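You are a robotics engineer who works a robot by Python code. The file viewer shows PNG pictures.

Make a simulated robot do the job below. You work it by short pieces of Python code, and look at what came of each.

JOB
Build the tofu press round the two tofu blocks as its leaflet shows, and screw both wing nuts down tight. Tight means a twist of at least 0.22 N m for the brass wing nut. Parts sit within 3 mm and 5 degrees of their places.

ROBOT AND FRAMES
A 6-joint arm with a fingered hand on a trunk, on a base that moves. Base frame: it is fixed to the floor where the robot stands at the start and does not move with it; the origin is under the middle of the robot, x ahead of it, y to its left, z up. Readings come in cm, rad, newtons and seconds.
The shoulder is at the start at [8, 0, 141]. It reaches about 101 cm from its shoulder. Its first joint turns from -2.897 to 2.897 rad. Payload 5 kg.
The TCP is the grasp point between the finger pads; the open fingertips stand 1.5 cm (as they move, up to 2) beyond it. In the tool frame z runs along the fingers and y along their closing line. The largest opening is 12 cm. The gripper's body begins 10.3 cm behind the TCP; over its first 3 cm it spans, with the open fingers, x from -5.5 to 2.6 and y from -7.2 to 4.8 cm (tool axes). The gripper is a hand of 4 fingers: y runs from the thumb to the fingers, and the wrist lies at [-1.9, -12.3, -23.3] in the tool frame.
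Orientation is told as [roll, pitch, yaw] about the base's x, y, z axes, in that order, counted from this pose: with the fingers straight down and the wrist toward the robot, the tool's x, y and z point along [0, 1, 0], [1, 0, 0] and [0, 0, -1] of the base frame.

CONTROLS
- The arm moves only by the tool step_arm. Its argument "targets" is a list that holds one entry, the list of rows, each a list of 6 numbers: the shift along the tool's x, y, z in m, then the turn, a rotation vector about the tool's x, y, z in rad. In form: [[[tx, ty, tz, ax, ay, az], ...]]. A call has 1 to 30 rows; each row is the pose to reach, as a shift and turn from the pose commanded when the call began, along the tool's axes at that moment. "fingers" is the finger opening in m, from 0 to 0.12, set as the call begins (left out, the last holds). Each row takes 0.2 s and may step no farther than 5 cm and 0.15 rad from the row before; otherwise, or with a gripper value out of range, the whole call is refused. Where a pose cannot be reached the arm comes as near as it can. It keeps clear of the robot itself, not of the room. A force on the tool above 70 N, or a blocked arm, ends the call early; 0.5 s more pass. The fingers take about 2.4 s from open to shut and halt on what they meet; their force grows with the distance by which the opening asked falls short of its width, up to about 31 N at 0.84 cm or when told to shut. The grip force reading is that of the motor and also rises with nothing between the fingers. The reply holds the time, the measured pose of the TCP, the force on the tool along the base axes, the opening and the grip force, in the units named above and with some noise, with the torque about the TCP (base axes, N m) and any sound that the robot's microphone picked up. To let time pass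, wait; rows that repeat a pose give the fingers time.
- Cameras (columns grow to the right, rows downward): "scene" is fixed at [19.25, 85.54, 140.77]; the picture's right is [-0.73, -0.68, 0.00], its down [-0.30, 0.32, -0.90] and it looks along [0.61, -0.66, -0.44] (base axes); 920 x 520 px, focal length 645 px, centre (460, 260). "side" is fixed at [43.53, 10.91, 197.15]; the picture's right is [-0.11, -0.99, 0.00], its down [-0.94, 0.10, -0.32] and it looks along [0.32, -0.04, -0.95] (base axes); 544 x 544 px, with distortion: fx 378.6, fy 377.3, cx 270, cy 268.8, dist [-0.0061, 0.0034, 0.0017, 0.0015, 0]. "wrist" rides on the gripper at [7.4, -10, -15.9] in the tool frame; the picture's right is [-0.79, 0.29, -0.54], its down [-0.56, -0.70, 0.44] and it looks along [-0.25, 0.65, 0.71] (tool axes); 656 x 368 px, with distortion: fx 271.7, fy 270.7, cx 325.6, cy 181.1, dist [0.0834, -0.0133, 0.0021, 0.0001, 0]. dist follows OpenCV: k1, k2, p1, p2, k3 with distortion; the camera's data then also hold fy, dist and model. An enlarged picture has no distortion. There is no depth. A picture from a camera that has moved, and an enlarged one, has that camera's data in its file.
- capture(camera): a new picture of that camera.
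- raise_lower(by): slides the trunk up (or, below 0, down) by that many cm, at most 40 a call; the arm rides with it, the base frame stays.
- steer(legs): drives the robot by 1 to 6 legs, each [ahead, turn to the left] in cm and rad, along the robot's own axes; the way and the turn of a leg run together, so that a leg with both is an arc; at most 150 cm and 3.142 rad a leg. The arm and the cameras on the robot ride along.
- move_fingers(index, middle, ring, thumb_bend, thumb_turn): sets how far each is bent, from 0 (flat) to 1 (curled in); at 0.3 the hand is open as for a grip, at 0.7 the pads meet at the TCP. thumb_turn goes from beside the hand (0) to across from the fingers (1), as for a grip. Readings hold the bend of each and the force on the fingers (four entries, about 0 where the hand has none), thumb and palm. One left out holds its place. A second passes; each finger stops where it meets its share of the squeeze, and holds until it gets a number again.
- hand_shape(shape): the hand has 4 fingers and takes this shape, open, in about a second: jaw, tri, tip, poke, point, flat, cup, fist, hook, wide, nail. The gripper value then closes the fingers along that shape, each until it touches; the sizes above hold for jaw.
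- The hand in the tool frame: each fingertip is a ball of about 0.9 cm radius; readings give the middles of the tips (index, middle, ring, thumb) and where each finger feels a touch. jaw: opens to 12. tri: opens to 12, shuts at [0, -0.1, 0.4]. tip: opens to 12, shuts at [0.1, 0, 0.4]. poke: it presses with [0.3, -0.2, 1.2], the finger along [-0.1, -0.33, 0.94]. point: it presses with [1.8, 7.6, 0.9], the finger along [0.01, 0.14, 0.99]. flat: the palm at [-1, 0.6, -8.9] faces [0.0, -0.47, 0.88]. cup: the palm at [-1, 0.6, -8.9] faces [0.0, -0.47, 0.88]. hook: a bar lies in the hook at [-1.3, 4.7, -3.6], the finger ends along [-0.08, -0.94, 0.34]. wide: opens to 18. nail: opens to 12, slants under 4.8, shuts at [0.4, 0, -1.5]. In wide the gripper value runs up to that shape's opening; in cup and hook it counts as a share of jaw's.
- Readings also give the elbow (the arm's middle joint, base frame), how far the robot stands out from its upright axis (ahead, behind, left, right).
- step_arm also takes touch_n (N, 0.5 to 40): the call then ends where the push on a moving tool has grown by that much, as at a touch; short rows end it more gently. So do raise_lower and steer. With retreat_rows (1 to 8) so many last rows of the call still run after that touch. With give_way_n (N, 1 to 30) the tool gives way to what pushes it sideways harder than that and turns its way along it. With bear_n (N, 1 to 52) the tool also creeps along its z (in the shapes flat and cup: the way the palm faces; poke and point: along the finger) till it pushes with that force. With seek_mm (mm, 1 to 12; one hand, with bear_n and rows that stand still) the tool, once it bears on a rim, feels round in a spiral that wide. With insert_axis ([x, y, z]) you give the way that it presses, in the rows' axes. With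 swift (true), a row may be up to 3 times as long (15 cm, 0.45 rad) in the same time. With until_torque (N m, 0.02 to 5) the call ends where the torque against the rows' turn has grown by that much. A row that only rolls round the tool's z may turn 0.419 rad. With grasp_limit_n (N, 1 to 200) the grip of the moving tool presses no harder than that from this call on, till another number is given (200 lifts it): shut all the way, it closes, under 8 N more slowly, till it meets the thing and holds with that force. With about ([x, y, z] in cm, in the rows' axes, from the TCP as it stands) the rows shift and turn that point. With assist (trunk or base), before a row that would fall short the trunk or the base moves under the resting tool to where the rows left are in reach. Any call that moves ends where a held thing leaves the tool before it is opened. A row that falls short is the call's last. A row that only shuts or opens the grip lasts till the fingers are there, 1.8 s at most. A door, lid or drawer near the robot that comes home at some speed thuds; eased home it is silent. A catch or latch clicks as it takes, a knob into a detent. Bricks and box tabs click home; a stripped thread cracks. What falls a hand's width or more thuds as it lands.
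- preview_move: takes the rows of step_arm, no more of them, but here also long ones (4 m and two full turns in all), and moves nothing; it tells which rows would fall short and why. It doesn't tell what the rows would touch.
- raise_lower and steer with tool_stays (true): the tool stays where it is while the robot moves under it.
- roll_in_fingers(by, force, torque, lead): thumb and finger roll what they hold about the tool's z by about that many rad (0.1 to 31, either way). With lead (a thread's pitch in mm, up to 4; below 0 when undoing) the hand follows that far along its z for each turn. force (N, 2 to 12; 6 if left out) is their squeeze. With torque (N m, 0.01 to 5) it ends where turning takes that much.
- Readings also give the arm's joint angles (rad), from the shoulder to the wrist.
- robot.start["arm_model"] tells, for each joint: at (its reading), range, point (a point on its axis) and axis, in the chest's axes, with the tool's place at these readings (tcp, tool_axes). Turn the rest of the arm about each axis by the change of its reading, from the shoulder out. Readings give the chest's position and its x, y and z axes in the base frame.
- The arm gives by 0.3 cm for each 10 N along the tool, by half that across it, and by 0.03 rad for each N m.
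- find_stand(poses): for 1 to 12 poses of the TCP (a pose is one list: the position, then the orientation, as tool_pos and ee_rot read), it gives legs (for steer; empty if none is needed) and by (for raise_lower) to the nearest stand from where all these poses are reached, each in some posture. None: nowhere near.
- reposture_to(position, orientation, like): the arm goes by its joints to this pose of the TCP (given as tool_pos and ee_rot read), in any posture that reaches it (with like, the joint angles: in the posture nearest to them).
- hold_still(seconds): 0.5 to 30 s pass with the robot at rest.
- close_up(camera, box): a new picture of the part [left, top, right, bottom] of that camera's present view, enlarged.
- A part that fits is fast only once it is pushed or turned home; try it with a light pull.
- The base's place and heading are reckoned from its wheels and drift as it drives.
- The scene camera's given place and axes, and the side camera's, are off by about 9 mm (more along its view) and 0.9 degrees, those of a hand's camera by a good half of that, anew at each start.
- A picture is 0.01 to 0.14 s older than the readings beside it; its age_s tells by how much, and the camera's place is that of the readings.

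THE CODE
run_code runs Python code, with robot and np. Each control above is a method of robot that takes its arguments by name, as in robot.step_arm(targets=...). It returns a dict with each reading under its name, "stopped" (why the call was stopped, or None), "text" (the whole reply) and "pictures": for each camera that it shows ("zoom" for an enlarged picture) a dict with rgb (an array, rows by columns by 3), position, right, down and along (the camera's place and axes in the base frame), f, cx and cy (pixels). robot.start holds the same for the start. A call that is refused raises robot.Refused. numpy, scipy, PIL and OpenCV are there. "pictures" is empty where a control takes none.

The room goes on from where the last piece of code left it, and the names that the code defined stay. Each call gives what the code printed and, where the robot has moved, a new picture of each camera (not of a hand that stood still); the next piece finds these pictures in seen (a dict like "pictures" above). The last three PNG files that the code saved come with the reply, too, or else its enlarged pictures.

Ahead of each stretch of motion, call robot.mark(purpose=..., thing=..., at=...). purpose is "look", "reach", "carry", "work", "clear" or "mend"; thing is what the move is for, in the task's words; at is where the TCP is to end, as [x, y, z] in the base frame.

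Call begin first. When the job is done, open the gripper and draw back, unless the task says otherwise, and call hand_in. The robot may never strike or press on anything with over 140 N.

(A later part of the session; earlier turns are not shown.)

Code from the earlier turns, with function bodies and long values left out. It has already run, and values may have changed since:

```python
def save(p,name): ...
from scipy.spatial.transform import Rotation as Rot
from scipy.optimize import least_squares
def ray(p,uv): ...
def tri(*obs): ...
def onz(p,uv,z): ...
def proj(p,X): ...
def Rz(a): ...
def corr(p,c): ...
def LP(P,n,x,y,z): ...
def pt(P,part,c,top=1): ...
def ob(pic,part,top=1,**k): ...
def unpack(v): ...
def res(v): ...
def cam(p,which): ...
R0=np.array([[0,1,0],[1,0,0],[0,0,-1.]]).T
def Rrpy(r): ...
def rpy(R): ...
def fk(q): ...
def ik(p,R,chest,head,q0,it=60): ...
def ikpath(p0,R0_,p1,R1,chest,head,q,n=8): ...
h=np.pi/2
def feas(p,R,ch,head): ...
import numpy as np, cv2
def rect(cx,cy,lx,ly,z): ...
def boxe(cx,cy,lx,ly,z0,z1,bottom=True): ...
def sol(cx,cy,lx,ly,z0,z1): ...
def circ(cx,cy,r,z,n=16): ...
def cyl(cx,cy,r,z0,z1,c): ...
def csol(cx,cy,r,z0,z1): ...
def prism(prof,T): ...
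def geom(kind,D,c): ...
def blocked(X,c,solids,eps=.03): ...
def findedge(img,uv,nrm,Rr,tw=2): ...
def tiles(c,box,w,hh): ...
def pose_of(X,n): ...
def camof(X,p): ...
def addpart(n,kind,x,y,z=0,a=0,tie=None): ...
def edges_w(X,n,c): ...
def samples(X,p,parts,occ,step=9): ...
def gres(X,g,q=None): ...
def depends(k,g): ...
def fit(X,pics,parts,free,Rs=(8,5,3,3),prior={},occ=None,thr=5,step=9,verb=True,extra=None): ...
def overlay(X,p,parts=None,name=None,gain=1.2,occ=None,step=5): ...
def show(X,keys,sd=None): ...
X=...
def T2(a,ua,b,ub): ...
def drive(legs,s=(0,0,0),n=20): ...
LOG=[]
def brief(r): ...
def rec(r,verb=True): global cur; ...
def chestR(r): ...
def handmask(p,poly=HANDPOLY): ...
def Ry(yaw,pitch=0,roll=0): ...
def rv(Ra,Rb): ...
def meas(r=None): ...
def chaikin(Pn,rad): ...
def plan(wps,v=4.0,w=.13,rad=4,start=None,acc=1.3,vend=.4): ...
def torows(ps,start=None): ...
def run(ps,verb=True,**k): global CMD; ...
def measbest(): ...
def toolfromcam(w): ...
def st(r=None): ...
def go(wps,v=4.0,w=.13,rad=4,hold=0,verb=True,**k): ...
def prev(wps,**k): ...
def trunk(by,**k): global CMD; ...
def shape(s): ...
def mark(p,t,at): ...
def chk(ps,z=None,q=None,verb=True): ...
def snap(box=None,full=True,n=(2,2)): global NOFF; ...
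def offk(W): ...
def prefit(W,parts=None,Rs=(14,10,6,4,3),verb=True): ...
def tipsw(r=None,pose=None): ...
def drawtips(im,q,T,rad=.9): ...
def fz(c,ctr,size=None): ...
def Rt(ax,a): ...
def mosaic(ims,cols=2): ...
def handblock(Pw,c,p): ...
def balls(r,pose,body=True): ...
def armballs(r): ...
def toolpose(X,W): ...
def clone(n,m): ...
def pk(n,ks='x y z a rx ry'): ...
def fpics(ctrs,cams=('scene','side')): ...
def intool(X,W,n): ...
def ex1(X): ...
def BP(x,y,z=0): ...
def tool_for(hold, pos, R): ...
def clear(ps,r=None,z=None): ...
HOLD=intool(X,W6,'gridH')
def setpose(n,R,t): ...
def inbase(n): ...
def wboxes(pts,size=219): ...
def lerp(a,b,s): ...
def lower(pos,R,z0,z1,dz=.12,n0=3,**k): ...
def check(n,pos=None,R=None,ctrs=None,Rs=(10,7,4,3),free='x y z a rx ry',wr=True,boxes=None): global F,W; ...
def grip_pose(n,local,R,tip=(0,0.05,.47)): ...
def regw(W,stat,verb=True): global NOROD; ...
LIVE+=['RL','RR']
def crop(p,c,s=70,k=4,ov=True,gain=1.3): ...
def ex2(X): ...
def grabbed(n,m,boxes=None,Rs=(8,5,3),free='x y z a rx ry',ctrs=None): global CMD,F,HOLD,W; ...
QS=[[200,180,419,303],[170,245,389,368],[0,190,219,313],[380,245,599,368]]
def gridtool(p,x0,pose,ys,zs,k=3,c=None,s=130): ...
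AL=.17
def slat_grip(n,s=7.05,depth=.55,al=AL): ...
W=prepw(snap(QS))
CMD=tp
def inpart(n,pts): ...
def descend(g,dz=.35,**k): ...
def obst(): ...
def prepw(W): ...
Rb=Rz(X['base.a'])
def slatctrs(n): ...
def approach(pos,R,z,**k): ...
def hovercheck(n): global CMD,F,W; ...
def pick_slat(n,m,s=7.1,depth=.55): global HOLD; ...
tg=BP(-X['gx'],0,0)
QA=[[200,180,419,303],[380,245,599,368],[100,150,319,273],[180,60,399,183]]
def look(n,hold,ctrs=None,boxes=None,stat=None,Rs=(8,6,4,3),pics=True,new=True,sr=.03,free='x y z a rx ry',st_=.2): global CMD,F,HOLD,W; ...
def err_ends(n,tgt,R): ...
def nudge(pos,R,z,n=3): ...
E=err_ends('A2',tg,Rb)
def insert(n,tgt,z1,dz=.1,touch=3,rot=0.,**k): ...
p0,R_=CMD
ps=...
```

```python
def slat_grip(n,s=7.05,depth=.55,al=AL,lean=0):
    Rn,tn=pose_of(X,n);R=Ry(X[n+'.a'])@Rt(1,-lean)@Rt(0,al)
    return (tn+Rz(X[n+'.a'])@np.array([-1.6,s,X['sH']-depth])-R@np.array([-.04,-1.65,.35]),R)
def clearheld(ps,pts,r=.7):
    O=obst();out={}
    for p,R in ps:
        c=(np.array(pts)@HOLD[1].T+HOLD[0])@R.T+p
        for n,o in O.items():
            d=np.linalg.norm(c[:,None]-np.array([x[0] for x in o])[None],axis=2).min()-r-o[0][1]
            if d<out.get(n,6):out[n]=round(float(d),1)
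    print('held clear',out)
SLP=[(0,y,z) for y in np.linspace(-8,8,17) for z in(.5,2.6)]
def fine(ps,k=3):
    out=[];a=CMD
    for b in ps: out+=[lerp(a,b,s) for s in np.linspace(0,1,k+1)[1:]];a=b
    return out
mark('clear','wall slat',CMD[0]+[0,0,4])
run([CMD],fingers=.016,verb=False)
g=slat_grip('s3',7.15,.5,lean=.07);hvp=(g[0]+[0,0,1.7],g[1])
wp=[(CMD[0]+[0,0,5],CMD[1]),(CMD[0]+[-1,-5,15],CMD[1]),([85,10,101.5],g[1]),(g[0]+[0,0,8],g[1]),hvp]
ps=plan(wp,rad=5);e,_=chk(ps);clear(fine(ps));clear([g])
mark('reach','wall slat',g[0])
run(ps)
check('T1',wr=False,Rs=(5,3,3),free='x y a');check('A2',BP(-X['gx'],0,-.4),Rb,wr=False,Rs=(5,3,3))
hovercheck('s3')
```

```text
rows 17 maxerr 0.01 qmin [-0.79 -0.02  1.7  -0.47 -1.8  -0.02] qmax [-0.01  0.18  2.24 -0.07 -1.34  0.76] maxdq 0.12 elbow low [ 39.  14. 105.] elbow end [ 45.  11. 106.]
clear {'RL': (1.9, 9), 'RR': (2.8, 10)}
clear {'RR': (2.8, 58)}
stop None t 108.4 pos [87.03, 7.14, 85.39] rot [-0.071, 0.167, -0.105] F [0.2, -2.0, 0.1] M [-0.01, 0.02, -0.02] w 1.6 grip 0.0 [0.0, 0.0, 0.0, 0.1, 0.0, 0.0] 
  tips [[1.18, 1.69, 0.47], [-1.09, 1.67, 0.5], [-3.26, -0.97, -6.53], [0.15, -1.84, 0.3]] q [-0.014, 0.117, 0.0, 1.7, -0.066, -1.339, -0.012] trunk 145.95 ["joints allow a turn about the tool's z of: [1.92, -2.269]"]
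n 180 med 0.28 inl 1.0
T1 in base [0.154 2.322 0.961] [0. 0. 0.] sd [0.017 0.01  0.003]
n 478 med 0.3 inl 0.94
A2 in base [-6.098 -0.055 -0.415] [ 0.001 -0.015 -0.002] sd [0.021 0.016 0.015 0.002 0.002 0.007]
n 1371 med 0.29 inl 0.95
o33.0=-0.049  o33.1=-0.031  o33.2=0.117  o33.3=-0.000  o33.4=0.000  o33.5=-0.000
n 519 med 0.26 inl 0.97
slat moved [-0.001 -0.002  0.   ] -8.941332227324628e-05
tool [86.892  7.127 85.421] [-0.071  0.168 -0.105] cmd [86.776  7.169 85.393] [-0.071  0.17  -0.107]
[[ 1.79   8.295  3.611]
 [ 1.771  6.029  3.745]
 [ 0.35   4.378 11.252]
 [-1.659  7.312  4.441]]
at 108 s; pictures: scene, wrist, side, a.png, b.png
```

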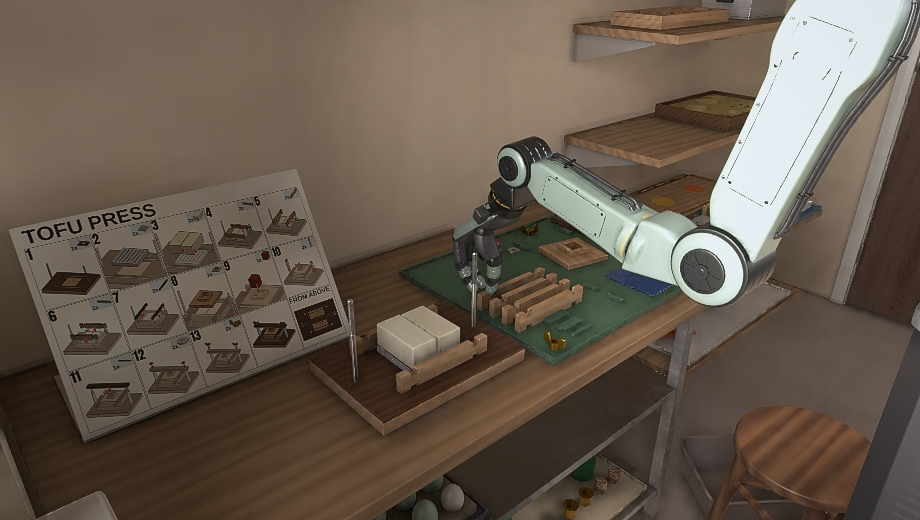

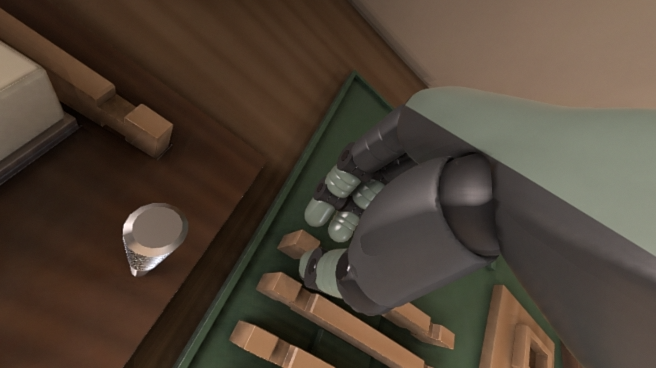

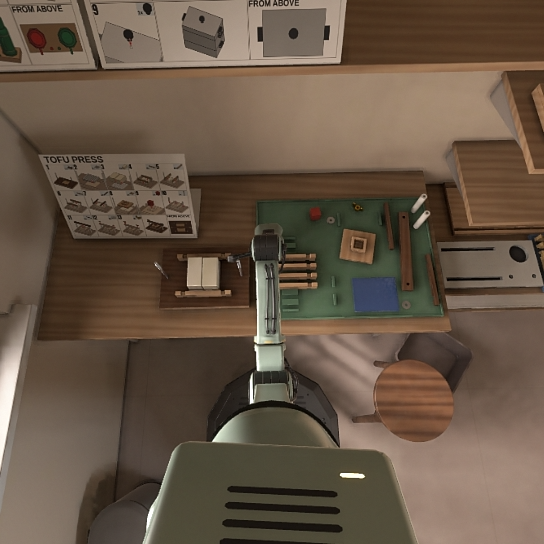

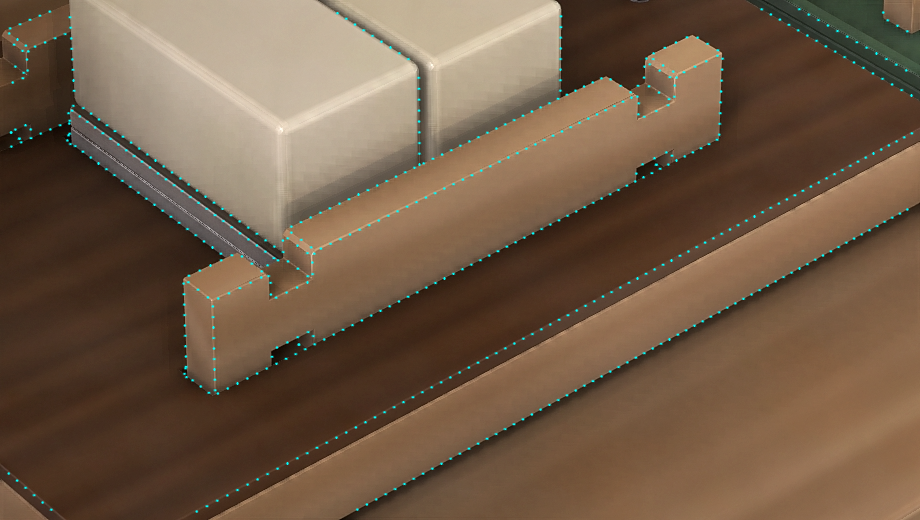

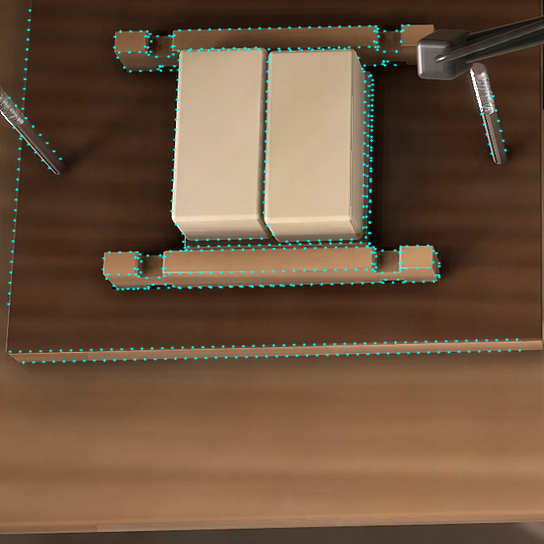

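```python
def pick_slat(n,m,s=7.1,depth=.55,lean=0):
    global HOLD
    g=slat_grip(n,s,depth,lean=lean);mark('reach','wall slat',g[0])
    r=descend(g,touch_n=4,verb=False)
    if r['stopped']:st();return False
    run([g]*2,fingers=0,grasp_limit_n=20)
    X[n+'.ry']=.14
    grabbed(n,m,boxes=QS,ctrs=[pose_of(X,n)[1]+[0,2,2]],Rs=(8,6,4,3))
    save(overlay(X,F[0],step=10),'a.png');save(mosaic([overlay(X,p,step=10) for p in W[1:]]),'c.png');return True
Z1=-.41;Z2=Z1+X['sH']-2*X['nd'];print(Z2,Z1+X['sH'])
R2=Rb@Rz(h+.008)
if pick_slat('s3','B1',7.1,.5,.07):
    hv=tool_for(HOLD,BP(-.2,-X['gx']-.3,Z2+2.6),R2@Rt(0,-.025));print(hv[0],rpy(hv[1]))
    fin=tool_for(HOLD,BP(0,-X['gx'],Z2),R2)
    for z in(146,150,154):
        wp=[(CMD[0]+[0,-1,12],CMD[1]),([86,10,102],lerp(CMD,hv,.3)[1]),(np.r_[hv[0][:2]+[1,0],102],hv[1]),(hv[0]+[0,0,6],hv[1]),hv]
        ps=plan(wp,v=3.2,rad=4);e,_=chk(ps+[fin],z)
    clear(fine(ps));clearheld(fine(ps),SLP);clear([fin])
```

```text
1.1029699802254362 2.737806685642832
stop None t 111.3 pos [86.73, 7.02, 83.74] rot [-0.071, 0.166, -0.103] F [1.1, 0.0, -0.9] M [0.01, 0.01, 0.02] w 0.75 grip 20.9 [9.6, 10.4, 0.0, 0.0, 19.6, 0.1] 
  tips [[1.19, 1.24, 0.58], [-1.15, 1.34, 0.59], [-3.23, -0.74, -7.38], [-0.04, -1.29, 0.27]] q [-0.012, 0.108, 0.0, 1.66, -0.066, -1.288, -0.01] trunk 145.95 ['mean force: [0.38, -0.03, 0.14]', 'touch: [[1.19, 0.61, 0.42], [-1.2, 0.58, 0.53], -, [-0.03, -0.63, 0.13]]', "joints allow a turn about the tool's z of: [2.269, -2.094]"]
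n 941 med 0.28 inl 0.91
o34.0=-0.135  o34.1=0.084  o34.2=0.041  o34.3=0.000  o34.4=0.001  o34.5=-0.000
n 460 med 0.31 inl 0.93
moved [-0.098 -0.015  0.056] 0.006 0.008 0.089 tool [86.722  7.098 83.65 ] [-0.072  0.166 -0.105] cmd [86.77   7.117 83.693] [-0.071  0.17  -0.107]
hold [-6.942  0.368  3.091]
[74.872 21.779 89.042] [-0.096  0.076  1.466]
rows 23 maxerr 0.15 qmin [-0.1  -0.    1.69 -0.07 -2.01 -1.38] qmax [ 0.02  0.22  2.15  0.61 -1.32 -0.02] maxdq 0.1 elbow low [ 40.  11. 105.] elbow end [ 41.  12. 105.]
rows 23 maxerr 0.01 qmin [-0.1  -0.02  1.58 -0.07 -1.91 -1.44] qmax [ 0.02  0.17  2.08  0.59 -1.21 -0.01] maxdq 0.11 elbow low [ 40.  11. 109.] elbow end [ 40.  11. 109.]
rows 23 maxerr 0.01 qmin [-0.1  -0.03  1.46 -0.07 -1.81 -1.5 ] qmax [ 0.02  0.13  2.    0.57 -1.09  0.  ] maxdq 0.12 elbow low [ 39.  11. 113.] elbow end [ 40.  11. 113.]
clear {'RR': (3.1, 58)}
held clear {'RR': 2.3}
clear {'RR': (4.6, 46)}
at 111 s; pictures: scene, wrist, side, a.png, c.png
```

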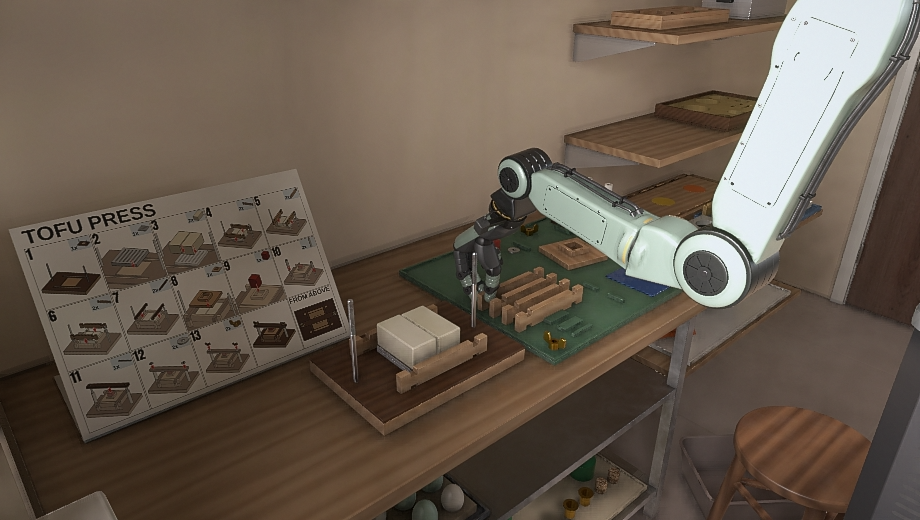

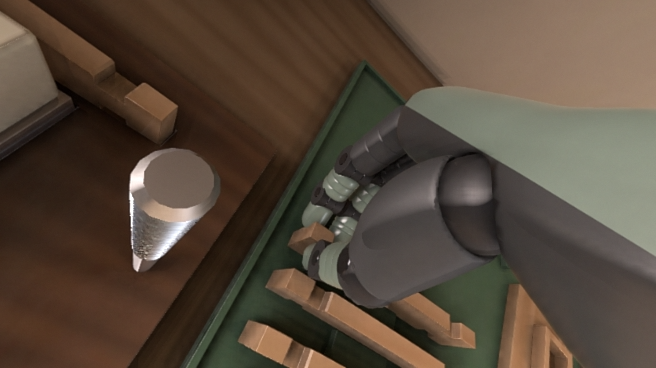

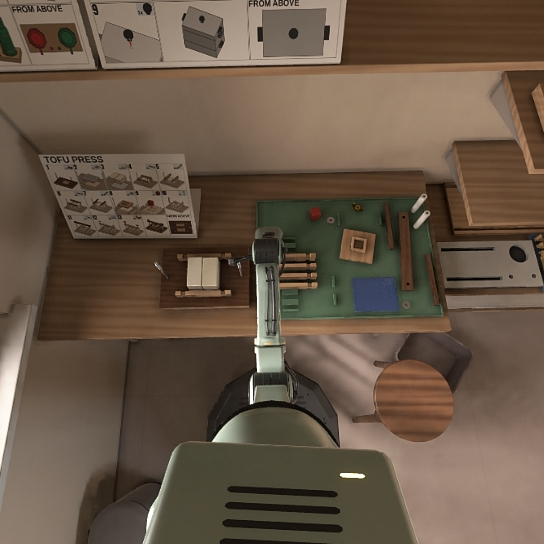

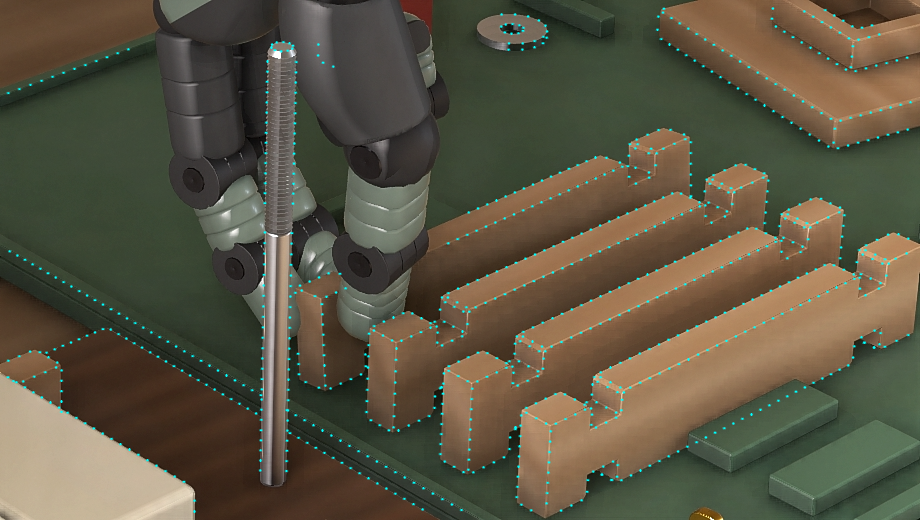

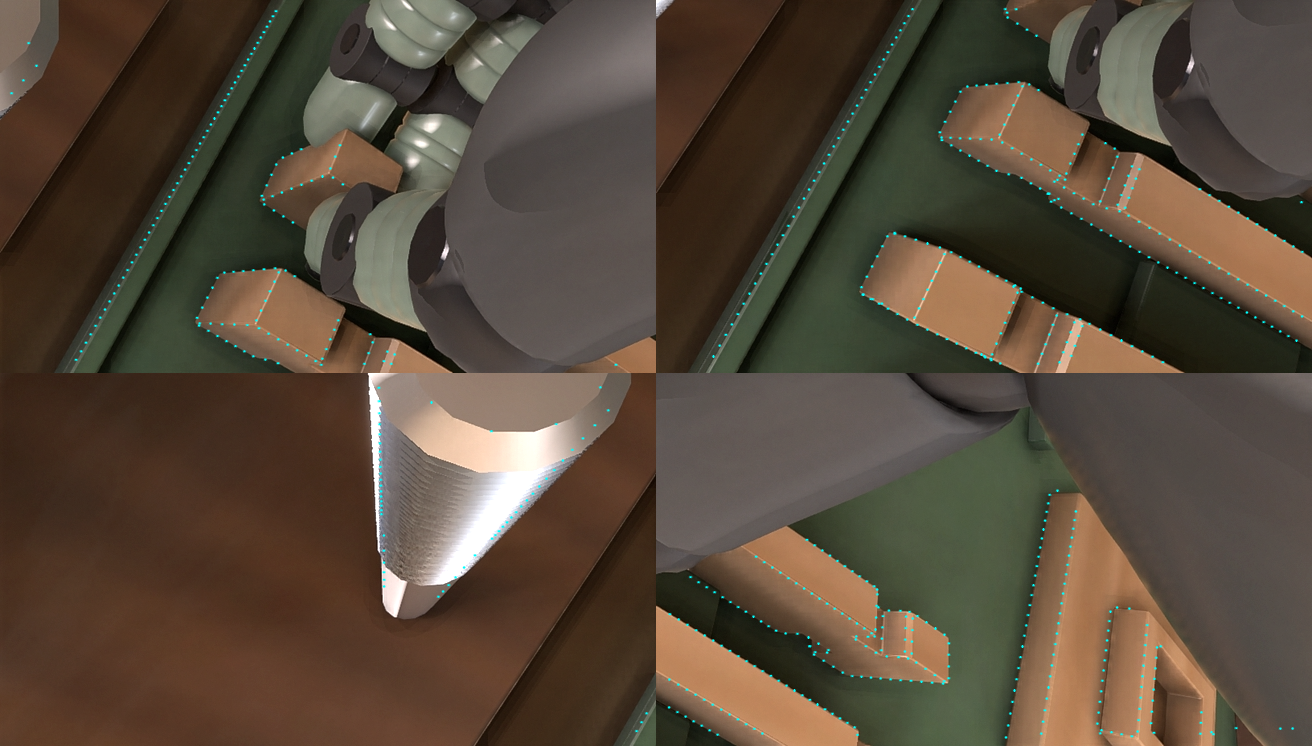

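```python
mark('carry','wall slat',fin[0])
trunk(5)
wp=[(CMD[0]+[0,-1,7],CMD[1]),([86,10,102.3],lerp(CMD,hv,.3)[1]),(np.r_[hv[0][:2]+[1,0],102.3],hv[1]),(hv[0]+[0,0,6],hv[1]),hv]
ps=plan(wp,v=3.2,rad=4,acc=1.);e,_=chk(ps);clearheld(fine(ps),SLP)
if e<.1:
    run(ps)
    QA=[[200,180,419,303],[380,245,599,368],[100,245,319,368],[180,100,399,223]]
    look('B1',HOLD,boxes=QA,ctrs=[BP(0,-X['gx'],3)],Rs=(14,10,7,4,3),pics=2,sr=.05)
```

```text
stop None t 112.4 pos [86.79, 7.14, 88.63] rot [-0.07, 0.166, -0.105] F [-0.2, 0.5, 0.2] M [0.06, -0.01, 0.02] w 0.73 grip 20.4 [9.7, 9.6, 0.0, 0.0, 19.7, 0.1] 
  tips [[1.19, 1.24, 0.58], [-1.1, 1.31, 0.56], [-3.25, -0.64, -7.81], [-0.04, -1.29, 0.27]] q [-0.012, 0.108, 0.0, 1.663, -0.066, -1.293, -0.01] trunk 150.79 ['touch: [[1.18, 0.61, 0.49], [-1.18, 0.69, 0.58], -, [0.02, -0.65, 0.25]]']
rows 21 maxerr 0.01 qmin [-0.1  -0.02  1.69 -0.07 -1.89 -1.43] qmax [ 0.02  0.16  2.07  0.58 -1.32 -0.01] maxdq 0.11 elbow low [ 39.  11. 110.] elbow end [ 39.  11. 110.]
held clear {'RR': 2.6}
stop None t 117.0 pos [74.89, 21.83, 88.9] rot [-0.097, 0.075, 1.463] F [0.4, 0.2, 2.2] M [-0.06, -0.27, 0.03] w 0.56 grip 19.9 [11.5, 17.1, 0.1, 0.1, 18.3, 0.1] 
  tips [[1.15, 1.26, 0.52], [-1.18, 0.91, 0.32], [-3.29, -0.56, -7.82], [0.0, -1.21, 0.32]] q [-0.099, -0.021, 0.0, 1.801, 0.559, -1.614, -1.429] trunk 150.79 ['touch: [[1.12, 0.64, 0.25], [-0.99, 0.57, 0.88], -, [-0.02, -0.67, 0.53]]', "joints allow a turn about the tool's z of: [1.047, -0.698]"]
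n 1371 med 0.31 inl 0.9
o35.0=0.054  o35.1=0.062  o35.2=0.080  o35.3=0.000  o35.4=-0.001  o35.5=0.000
tool [74.958 21.724 89.02 ] [-0.099  0.075  1.465] cmd [74.872 21.779 89.042] [-0.096  0.076  1.466]
hold shift [ 0.113 -0.066  0.085] [0.018 0.014 0.014]
first [-0.251 -6.509  3.637] [-0.01   0.012  1.591]
in base [-0.205 -6.528  3.618] [-0.011  0.012  1.591] sd [0.031 0.029 0.022 0.003 0.012 0.003]
fixed only: d [-0.019 -0.003  0.001] 0.001 sd [0.053 0.048 0.039 0.004 0.013 0.004]
at 117 s; pictures: scene, wrist, side, a.png, c.png, b.png
```

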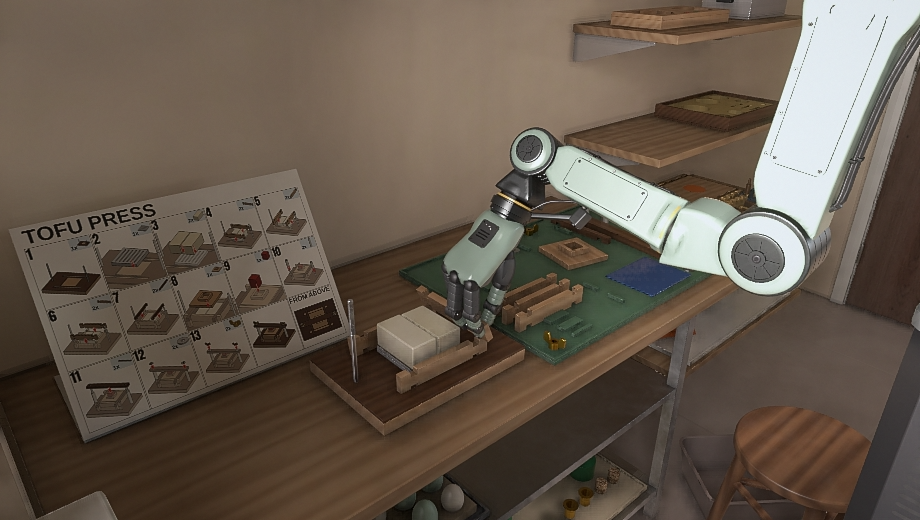

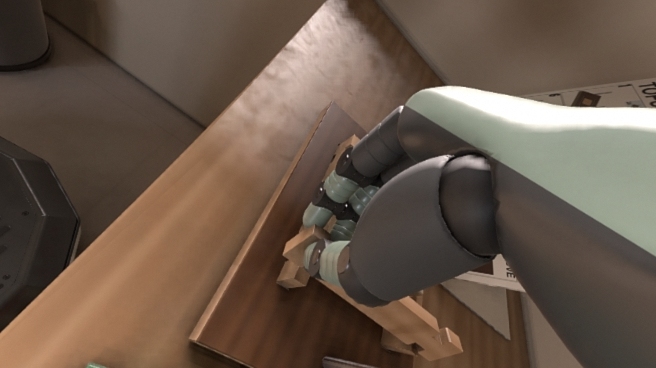

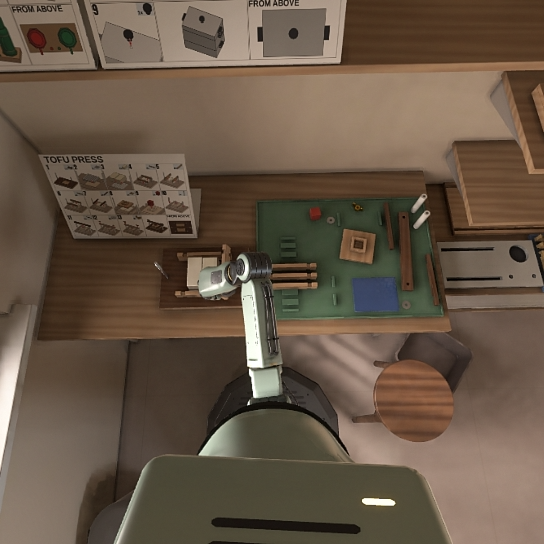

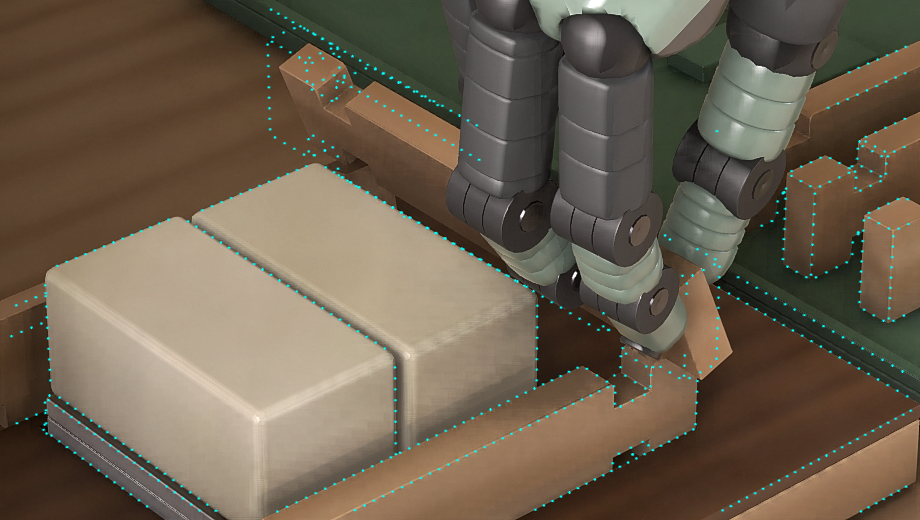

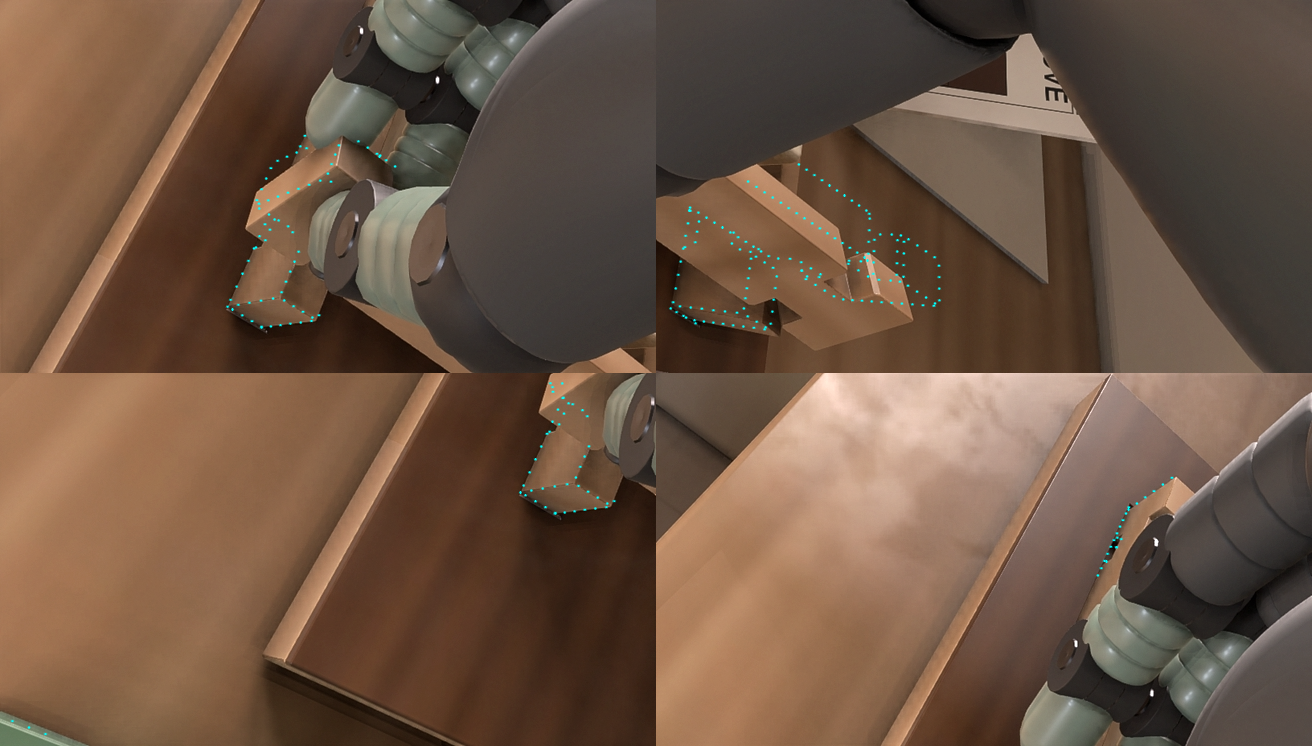

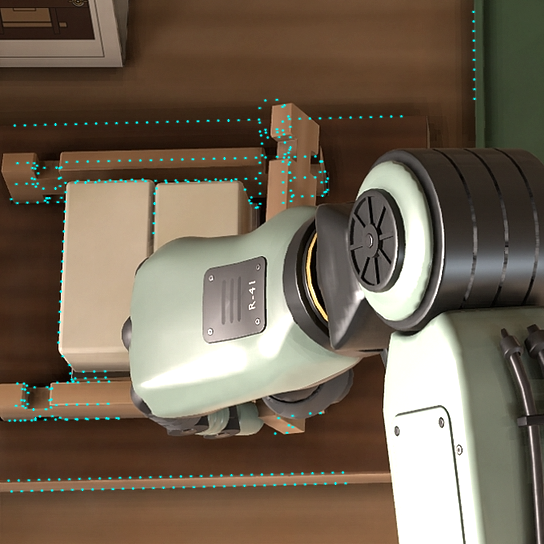

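```python
def raw(p,g=1.4): return np.clip(p['rgb']*g,0,255).astype(np.uint8)
save(raw(fz('side',BP(6,-1,3))),'a.png');save(raw(fz('scene',BP(3,3,3))),'b.png')
save(mosaic([raw(robot.close_up(camera='wrist',box=b)['pictures']['zoom']) for b in([270,200,380,290],[360,290,480,368])]),'c.png')
for l in LOG[-3:]:print(l['t'],l['finger forces'],l['fingertips'],l['contact_force'])
```

```text
111.3 [9.6, 10.4, 0.0, 0.0, 19.6, 0.1] [[1.19, 1.24, 0.58], [-1.15, 1.34, 0.59], [-3.23, -0.74, -7.38], [-0.04, -1.29, 0.27]] [1.1, 0.0, -0.9]
112.4 [9.7, 9.6, 0.0, 0.0, 19.7, 0.1] [[1.19, 1.24, 0.58], [-1.1, 1.31, 0.56], [-3.25, -0.64, -7.81], [-0.04, -1.29, 0.27]] [-0.2, 0.5, 0.2]
117.0 [11.5, 17.1, 0.1, 0.1, 18.3, 0.1] [[1.15, 1.26, 0.52], [-1.18, 0.91, 0.32], [-3.29, -0.56, -7.82], [0.0, -1.21, 0.32]] [0.4, 0.2, 2.2]
at 117 s; pictures: a.png, b.png, c.png
```

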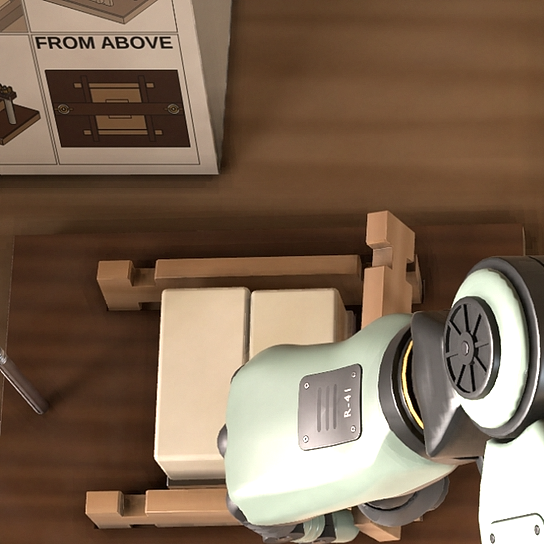

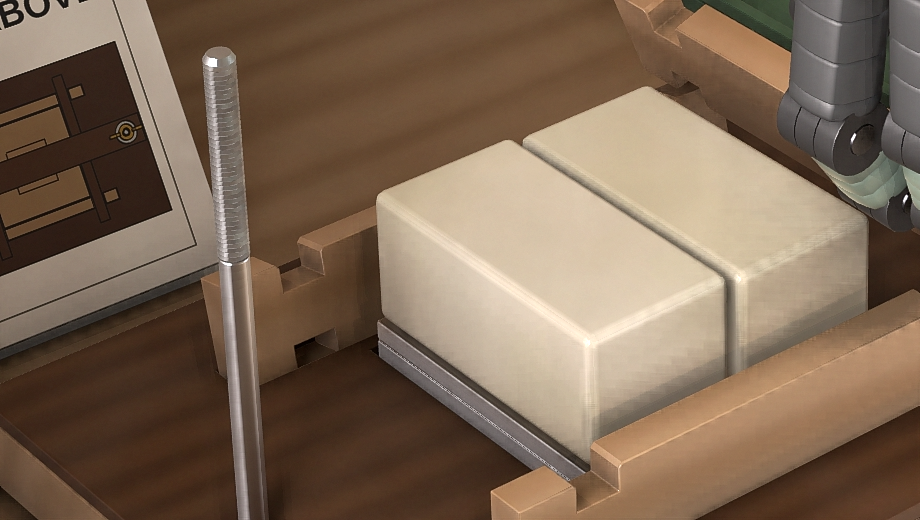

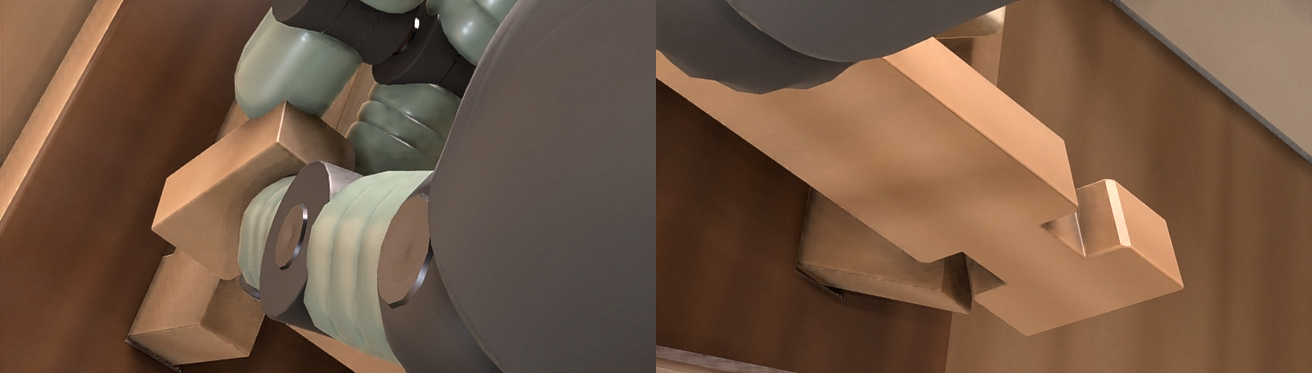

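```python
def pnp(n,obs):
    k=pk(n)
    def f(v):
        Y={**X,**dict(zip(k,v))};R,t=pose_of(Y,n);return np.concatenate([proj(camof(Y,p),R@np.array(l)+t)[0]-uv for p,l,uv in obs])
    s=least_squares(f,[X[x] for x in k]);X.update(dict(zip(k,map(float,s.x))));print('pnp res',np.abs(s.fun).max().round(1))
t_,L_,H_=X['sT']/2,X['sL']/2,X['sH']
pnp('B1',[(F[0],(t_,-L_,H_),(278,68)),(F[0],(-t_,-L_,H_),(309,43)),(F[0],(-t_,L_,H_),(703,269)),(F[0],(-t_,L_,0),(733,353)),(F[0],(t_,L_,0),(701,380)),
 (W[1],(t_,L_,H_),(341,137)),(W[1],(-t_,L_,H_),(337,167)),(W[1],(-t_,L_,0),(246,227)),(W[1],(t_,L_,0),(255,200)),(W[2],(-t_,-L_,H_),(256,320)),(W[2],(t_,-L_,H_),(247,280)),(W[2],(-t_,-L_,0),(159,350))])
F+=fpics([BP(3,3,3)])
fit(X,W[1:]+F,['B1'],pk('B1'),Rs=(5,4,3),step=6)
setpose('A1',Rb@Rt(1,.2),BP(6.1,.04,-.3));fit(X,W[1:]+F,['A1'],pk('A1'),Rs=(10,7,5,3),step=6)
for n in('A2','T1','T2'):fit(X,F,[n],pk(n,'x y a' if n[0]=='T' else 'x y ry'),Rs=(4,3),step=6,verb=False)
for n in('B1','A1','A2','T1','T2'):print(n,*inbase(n))
HOLD=intool(X,W,'B1');print(HOLD[0],Rot.from_matrix(R0@HOLD[1]).as_euler('xyz'))
print('tips in slat',inpart('B1',tipsw(pose=CMD)))
print('touch in slat',inpart('B1',np.array([[1.12,.64,.25],[-.99,.57,.88],[-.02,-.67,.53]])@CMD[1].T+CMD[0]))
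save(overlay(X,F[0],step=10),'a.png');save(overlay(X,F[2],step=10),'b.png');save(mosaic([overlay(X,p,step=10) for p in W[1:3]]),'c.png')
```

```text
pnp res 5.8
n 711 med 0.3 inl 0.94
n 487 med 0.27 inl 0.96
B1 [-0.179 -7.635  3.179] [0.029 0.364 1.551]
A1 [ 6.087  0.044 -0.317] [0.002 0.208 0.002]
A2 [-6.101 -0.054 -0.415] [ 0.001 -0.012 -0.002]
T1 [0.158 2.325 0.961] [ 0.     0.    -0.001]
T2 [-0.039 -2.374  0.971] [-0.001  0.001  0.008]
[-6.816 -0.769  3.698] [0.133 0.289 0.021]
tips in slat [[ 1.202  8.34   2.586]
 [ 0.762  6.049  2.972]
 [-3.011  4.97  10.553]
 [-1.246  7.183  2.217]]
touch in slat [[ 0.53   8.334  2.669]
 [ 0.599  6.16   2.319]
 [-0.669  7.146  2.174]]
at 117 s; pictures: a.png, b.png, c.png
```

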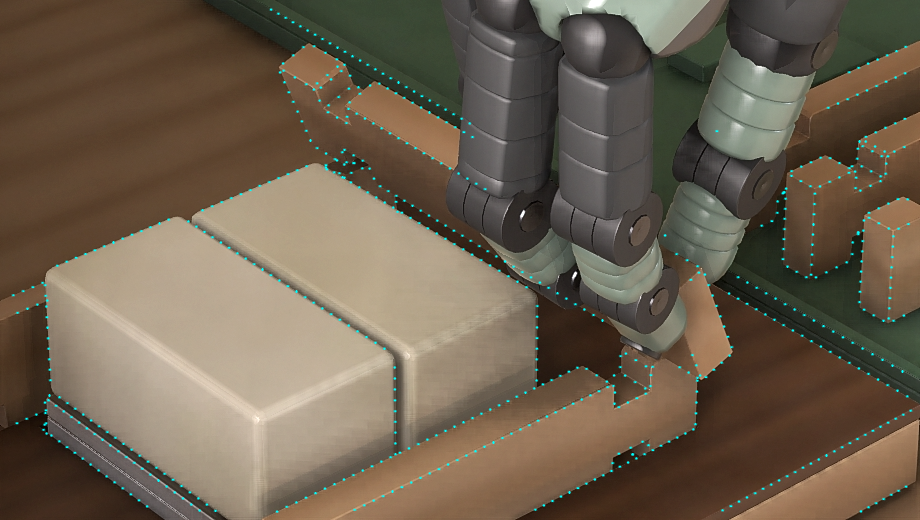

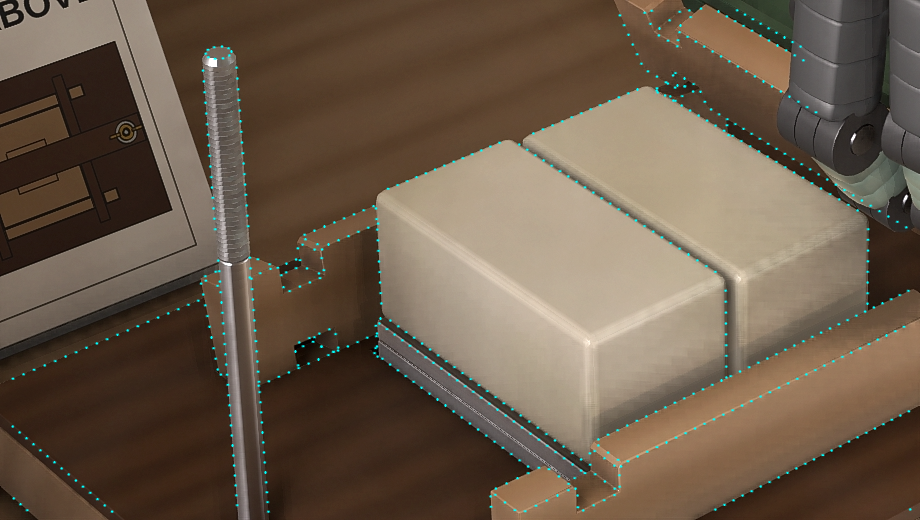

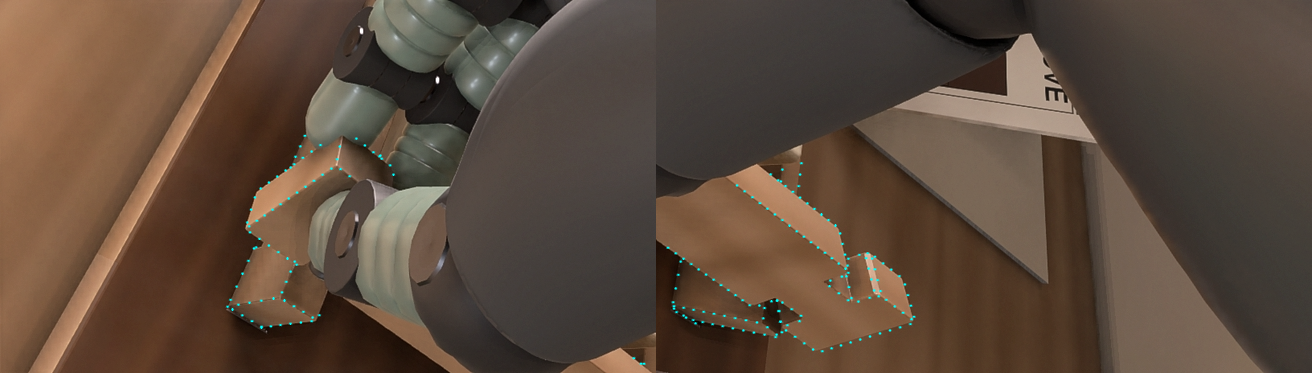

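```python
hv=tool_for(HOLD,BP(-.1,-X['gx']-.25,Z2+3.0),R2@Rt(0,-.01));print(hv[0],rpy(hv[1]),CMD[0])
up=(CMD[0]+[0,0,1.3],CMD[1])
ps=plan([up,hv],v=.7,w=.06,rad=.3,acc=.5,vend=.25);fin=tool_for(HOLD,BP(0,-X['gx'],Z2),R2);e,_=chk(ps+[fin]);clear(ps+[fin])
if e<.1:
    mark('mend','wall slat',hv[0]);run(ps)
    look('B1',HOLD,boxes=QA,ctrs=[BP(0,-X['gx'],3),BP(3,3,3)],Rs=(14,10,7,4,3),pics=2,sr=.05,stat=[m for m in LIVE if m not in('B1','A1','tray')])
    save(raw(F[1]),'b.png')
```

```text
[74.901 21.698 89.8  ] [-0.143 -0.289  1.505] [74.958 21.724 89.02 ]
rows 10 maxerr 0.01 qmin [-0.1  -0.03  1.57  0.56 -1.64 -1.75] qmax [ 0.12 -0.02  1.82  0.95 -1.57 -1.42] maxdq 0.1 elbow low [ 39.  11. 110.] elbow end [ 39.  11. 110.]
clear {'RR': (3.3, 43)}
stop None t 119.3 pos [74.81, 21.78, 89.89] rot [-0.138, -0.284, 1.499] F [0.4, -1.3, -1.3] M [-0.02, -0.02, -0.17] w 0.51 grip 20.2 [14.0, 8.8, 0.0, 0.0, 18.7, 0.0] 
  tips [[1.15, 1.26, 0.52], [-1.18, 0.89, 0.43], [-3.29, -0.56, -7.82], [0.0, -1.21, 0.32]] q [0.115, -0.031, 0.0, 1.681, 0.942, -1.623, -1.676] trunk 150.79 ['touch: [[1.13, 0.73, 0.28], [-0.97, 0.66, 0.84], -, [0.0, -0.63, 0.47]]', "joints allow a turn about the tool's z of: [0.873, -0.873]"]
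n 3195 med 0.32 inl 0.91
o36.0=-0.025  o36.1=0.028  o36.2=0.138  o36.3=0.001  o36.4=-0.001  o36.5=0.002
tool [74.856 21.735 89.883] [-0.138 -0.287  1.5  ] cmd [74.901 21.698 89.8  ] [-0.143 -0.289  1.505]
hold shift [0.171 0.061 0.251] [ 0.011  0.025 -0.002]
first [-0.296 -6.213  3.91 ] [0.005 0.022 1.575]
in base [-0.299 -6.22   3.904] [0.006 0.027 1.574] sd [0.017 0.015 0.01  0.002 0.007 0.002]
fixed only: d [ 0.006 -0.027 -0.029] 0.0062 sd [0.035 0.023 0.018 0.003 0.007 0.004]
at 119 s; pictures: scene, wrist, side, a.png, c.png, b.png
```

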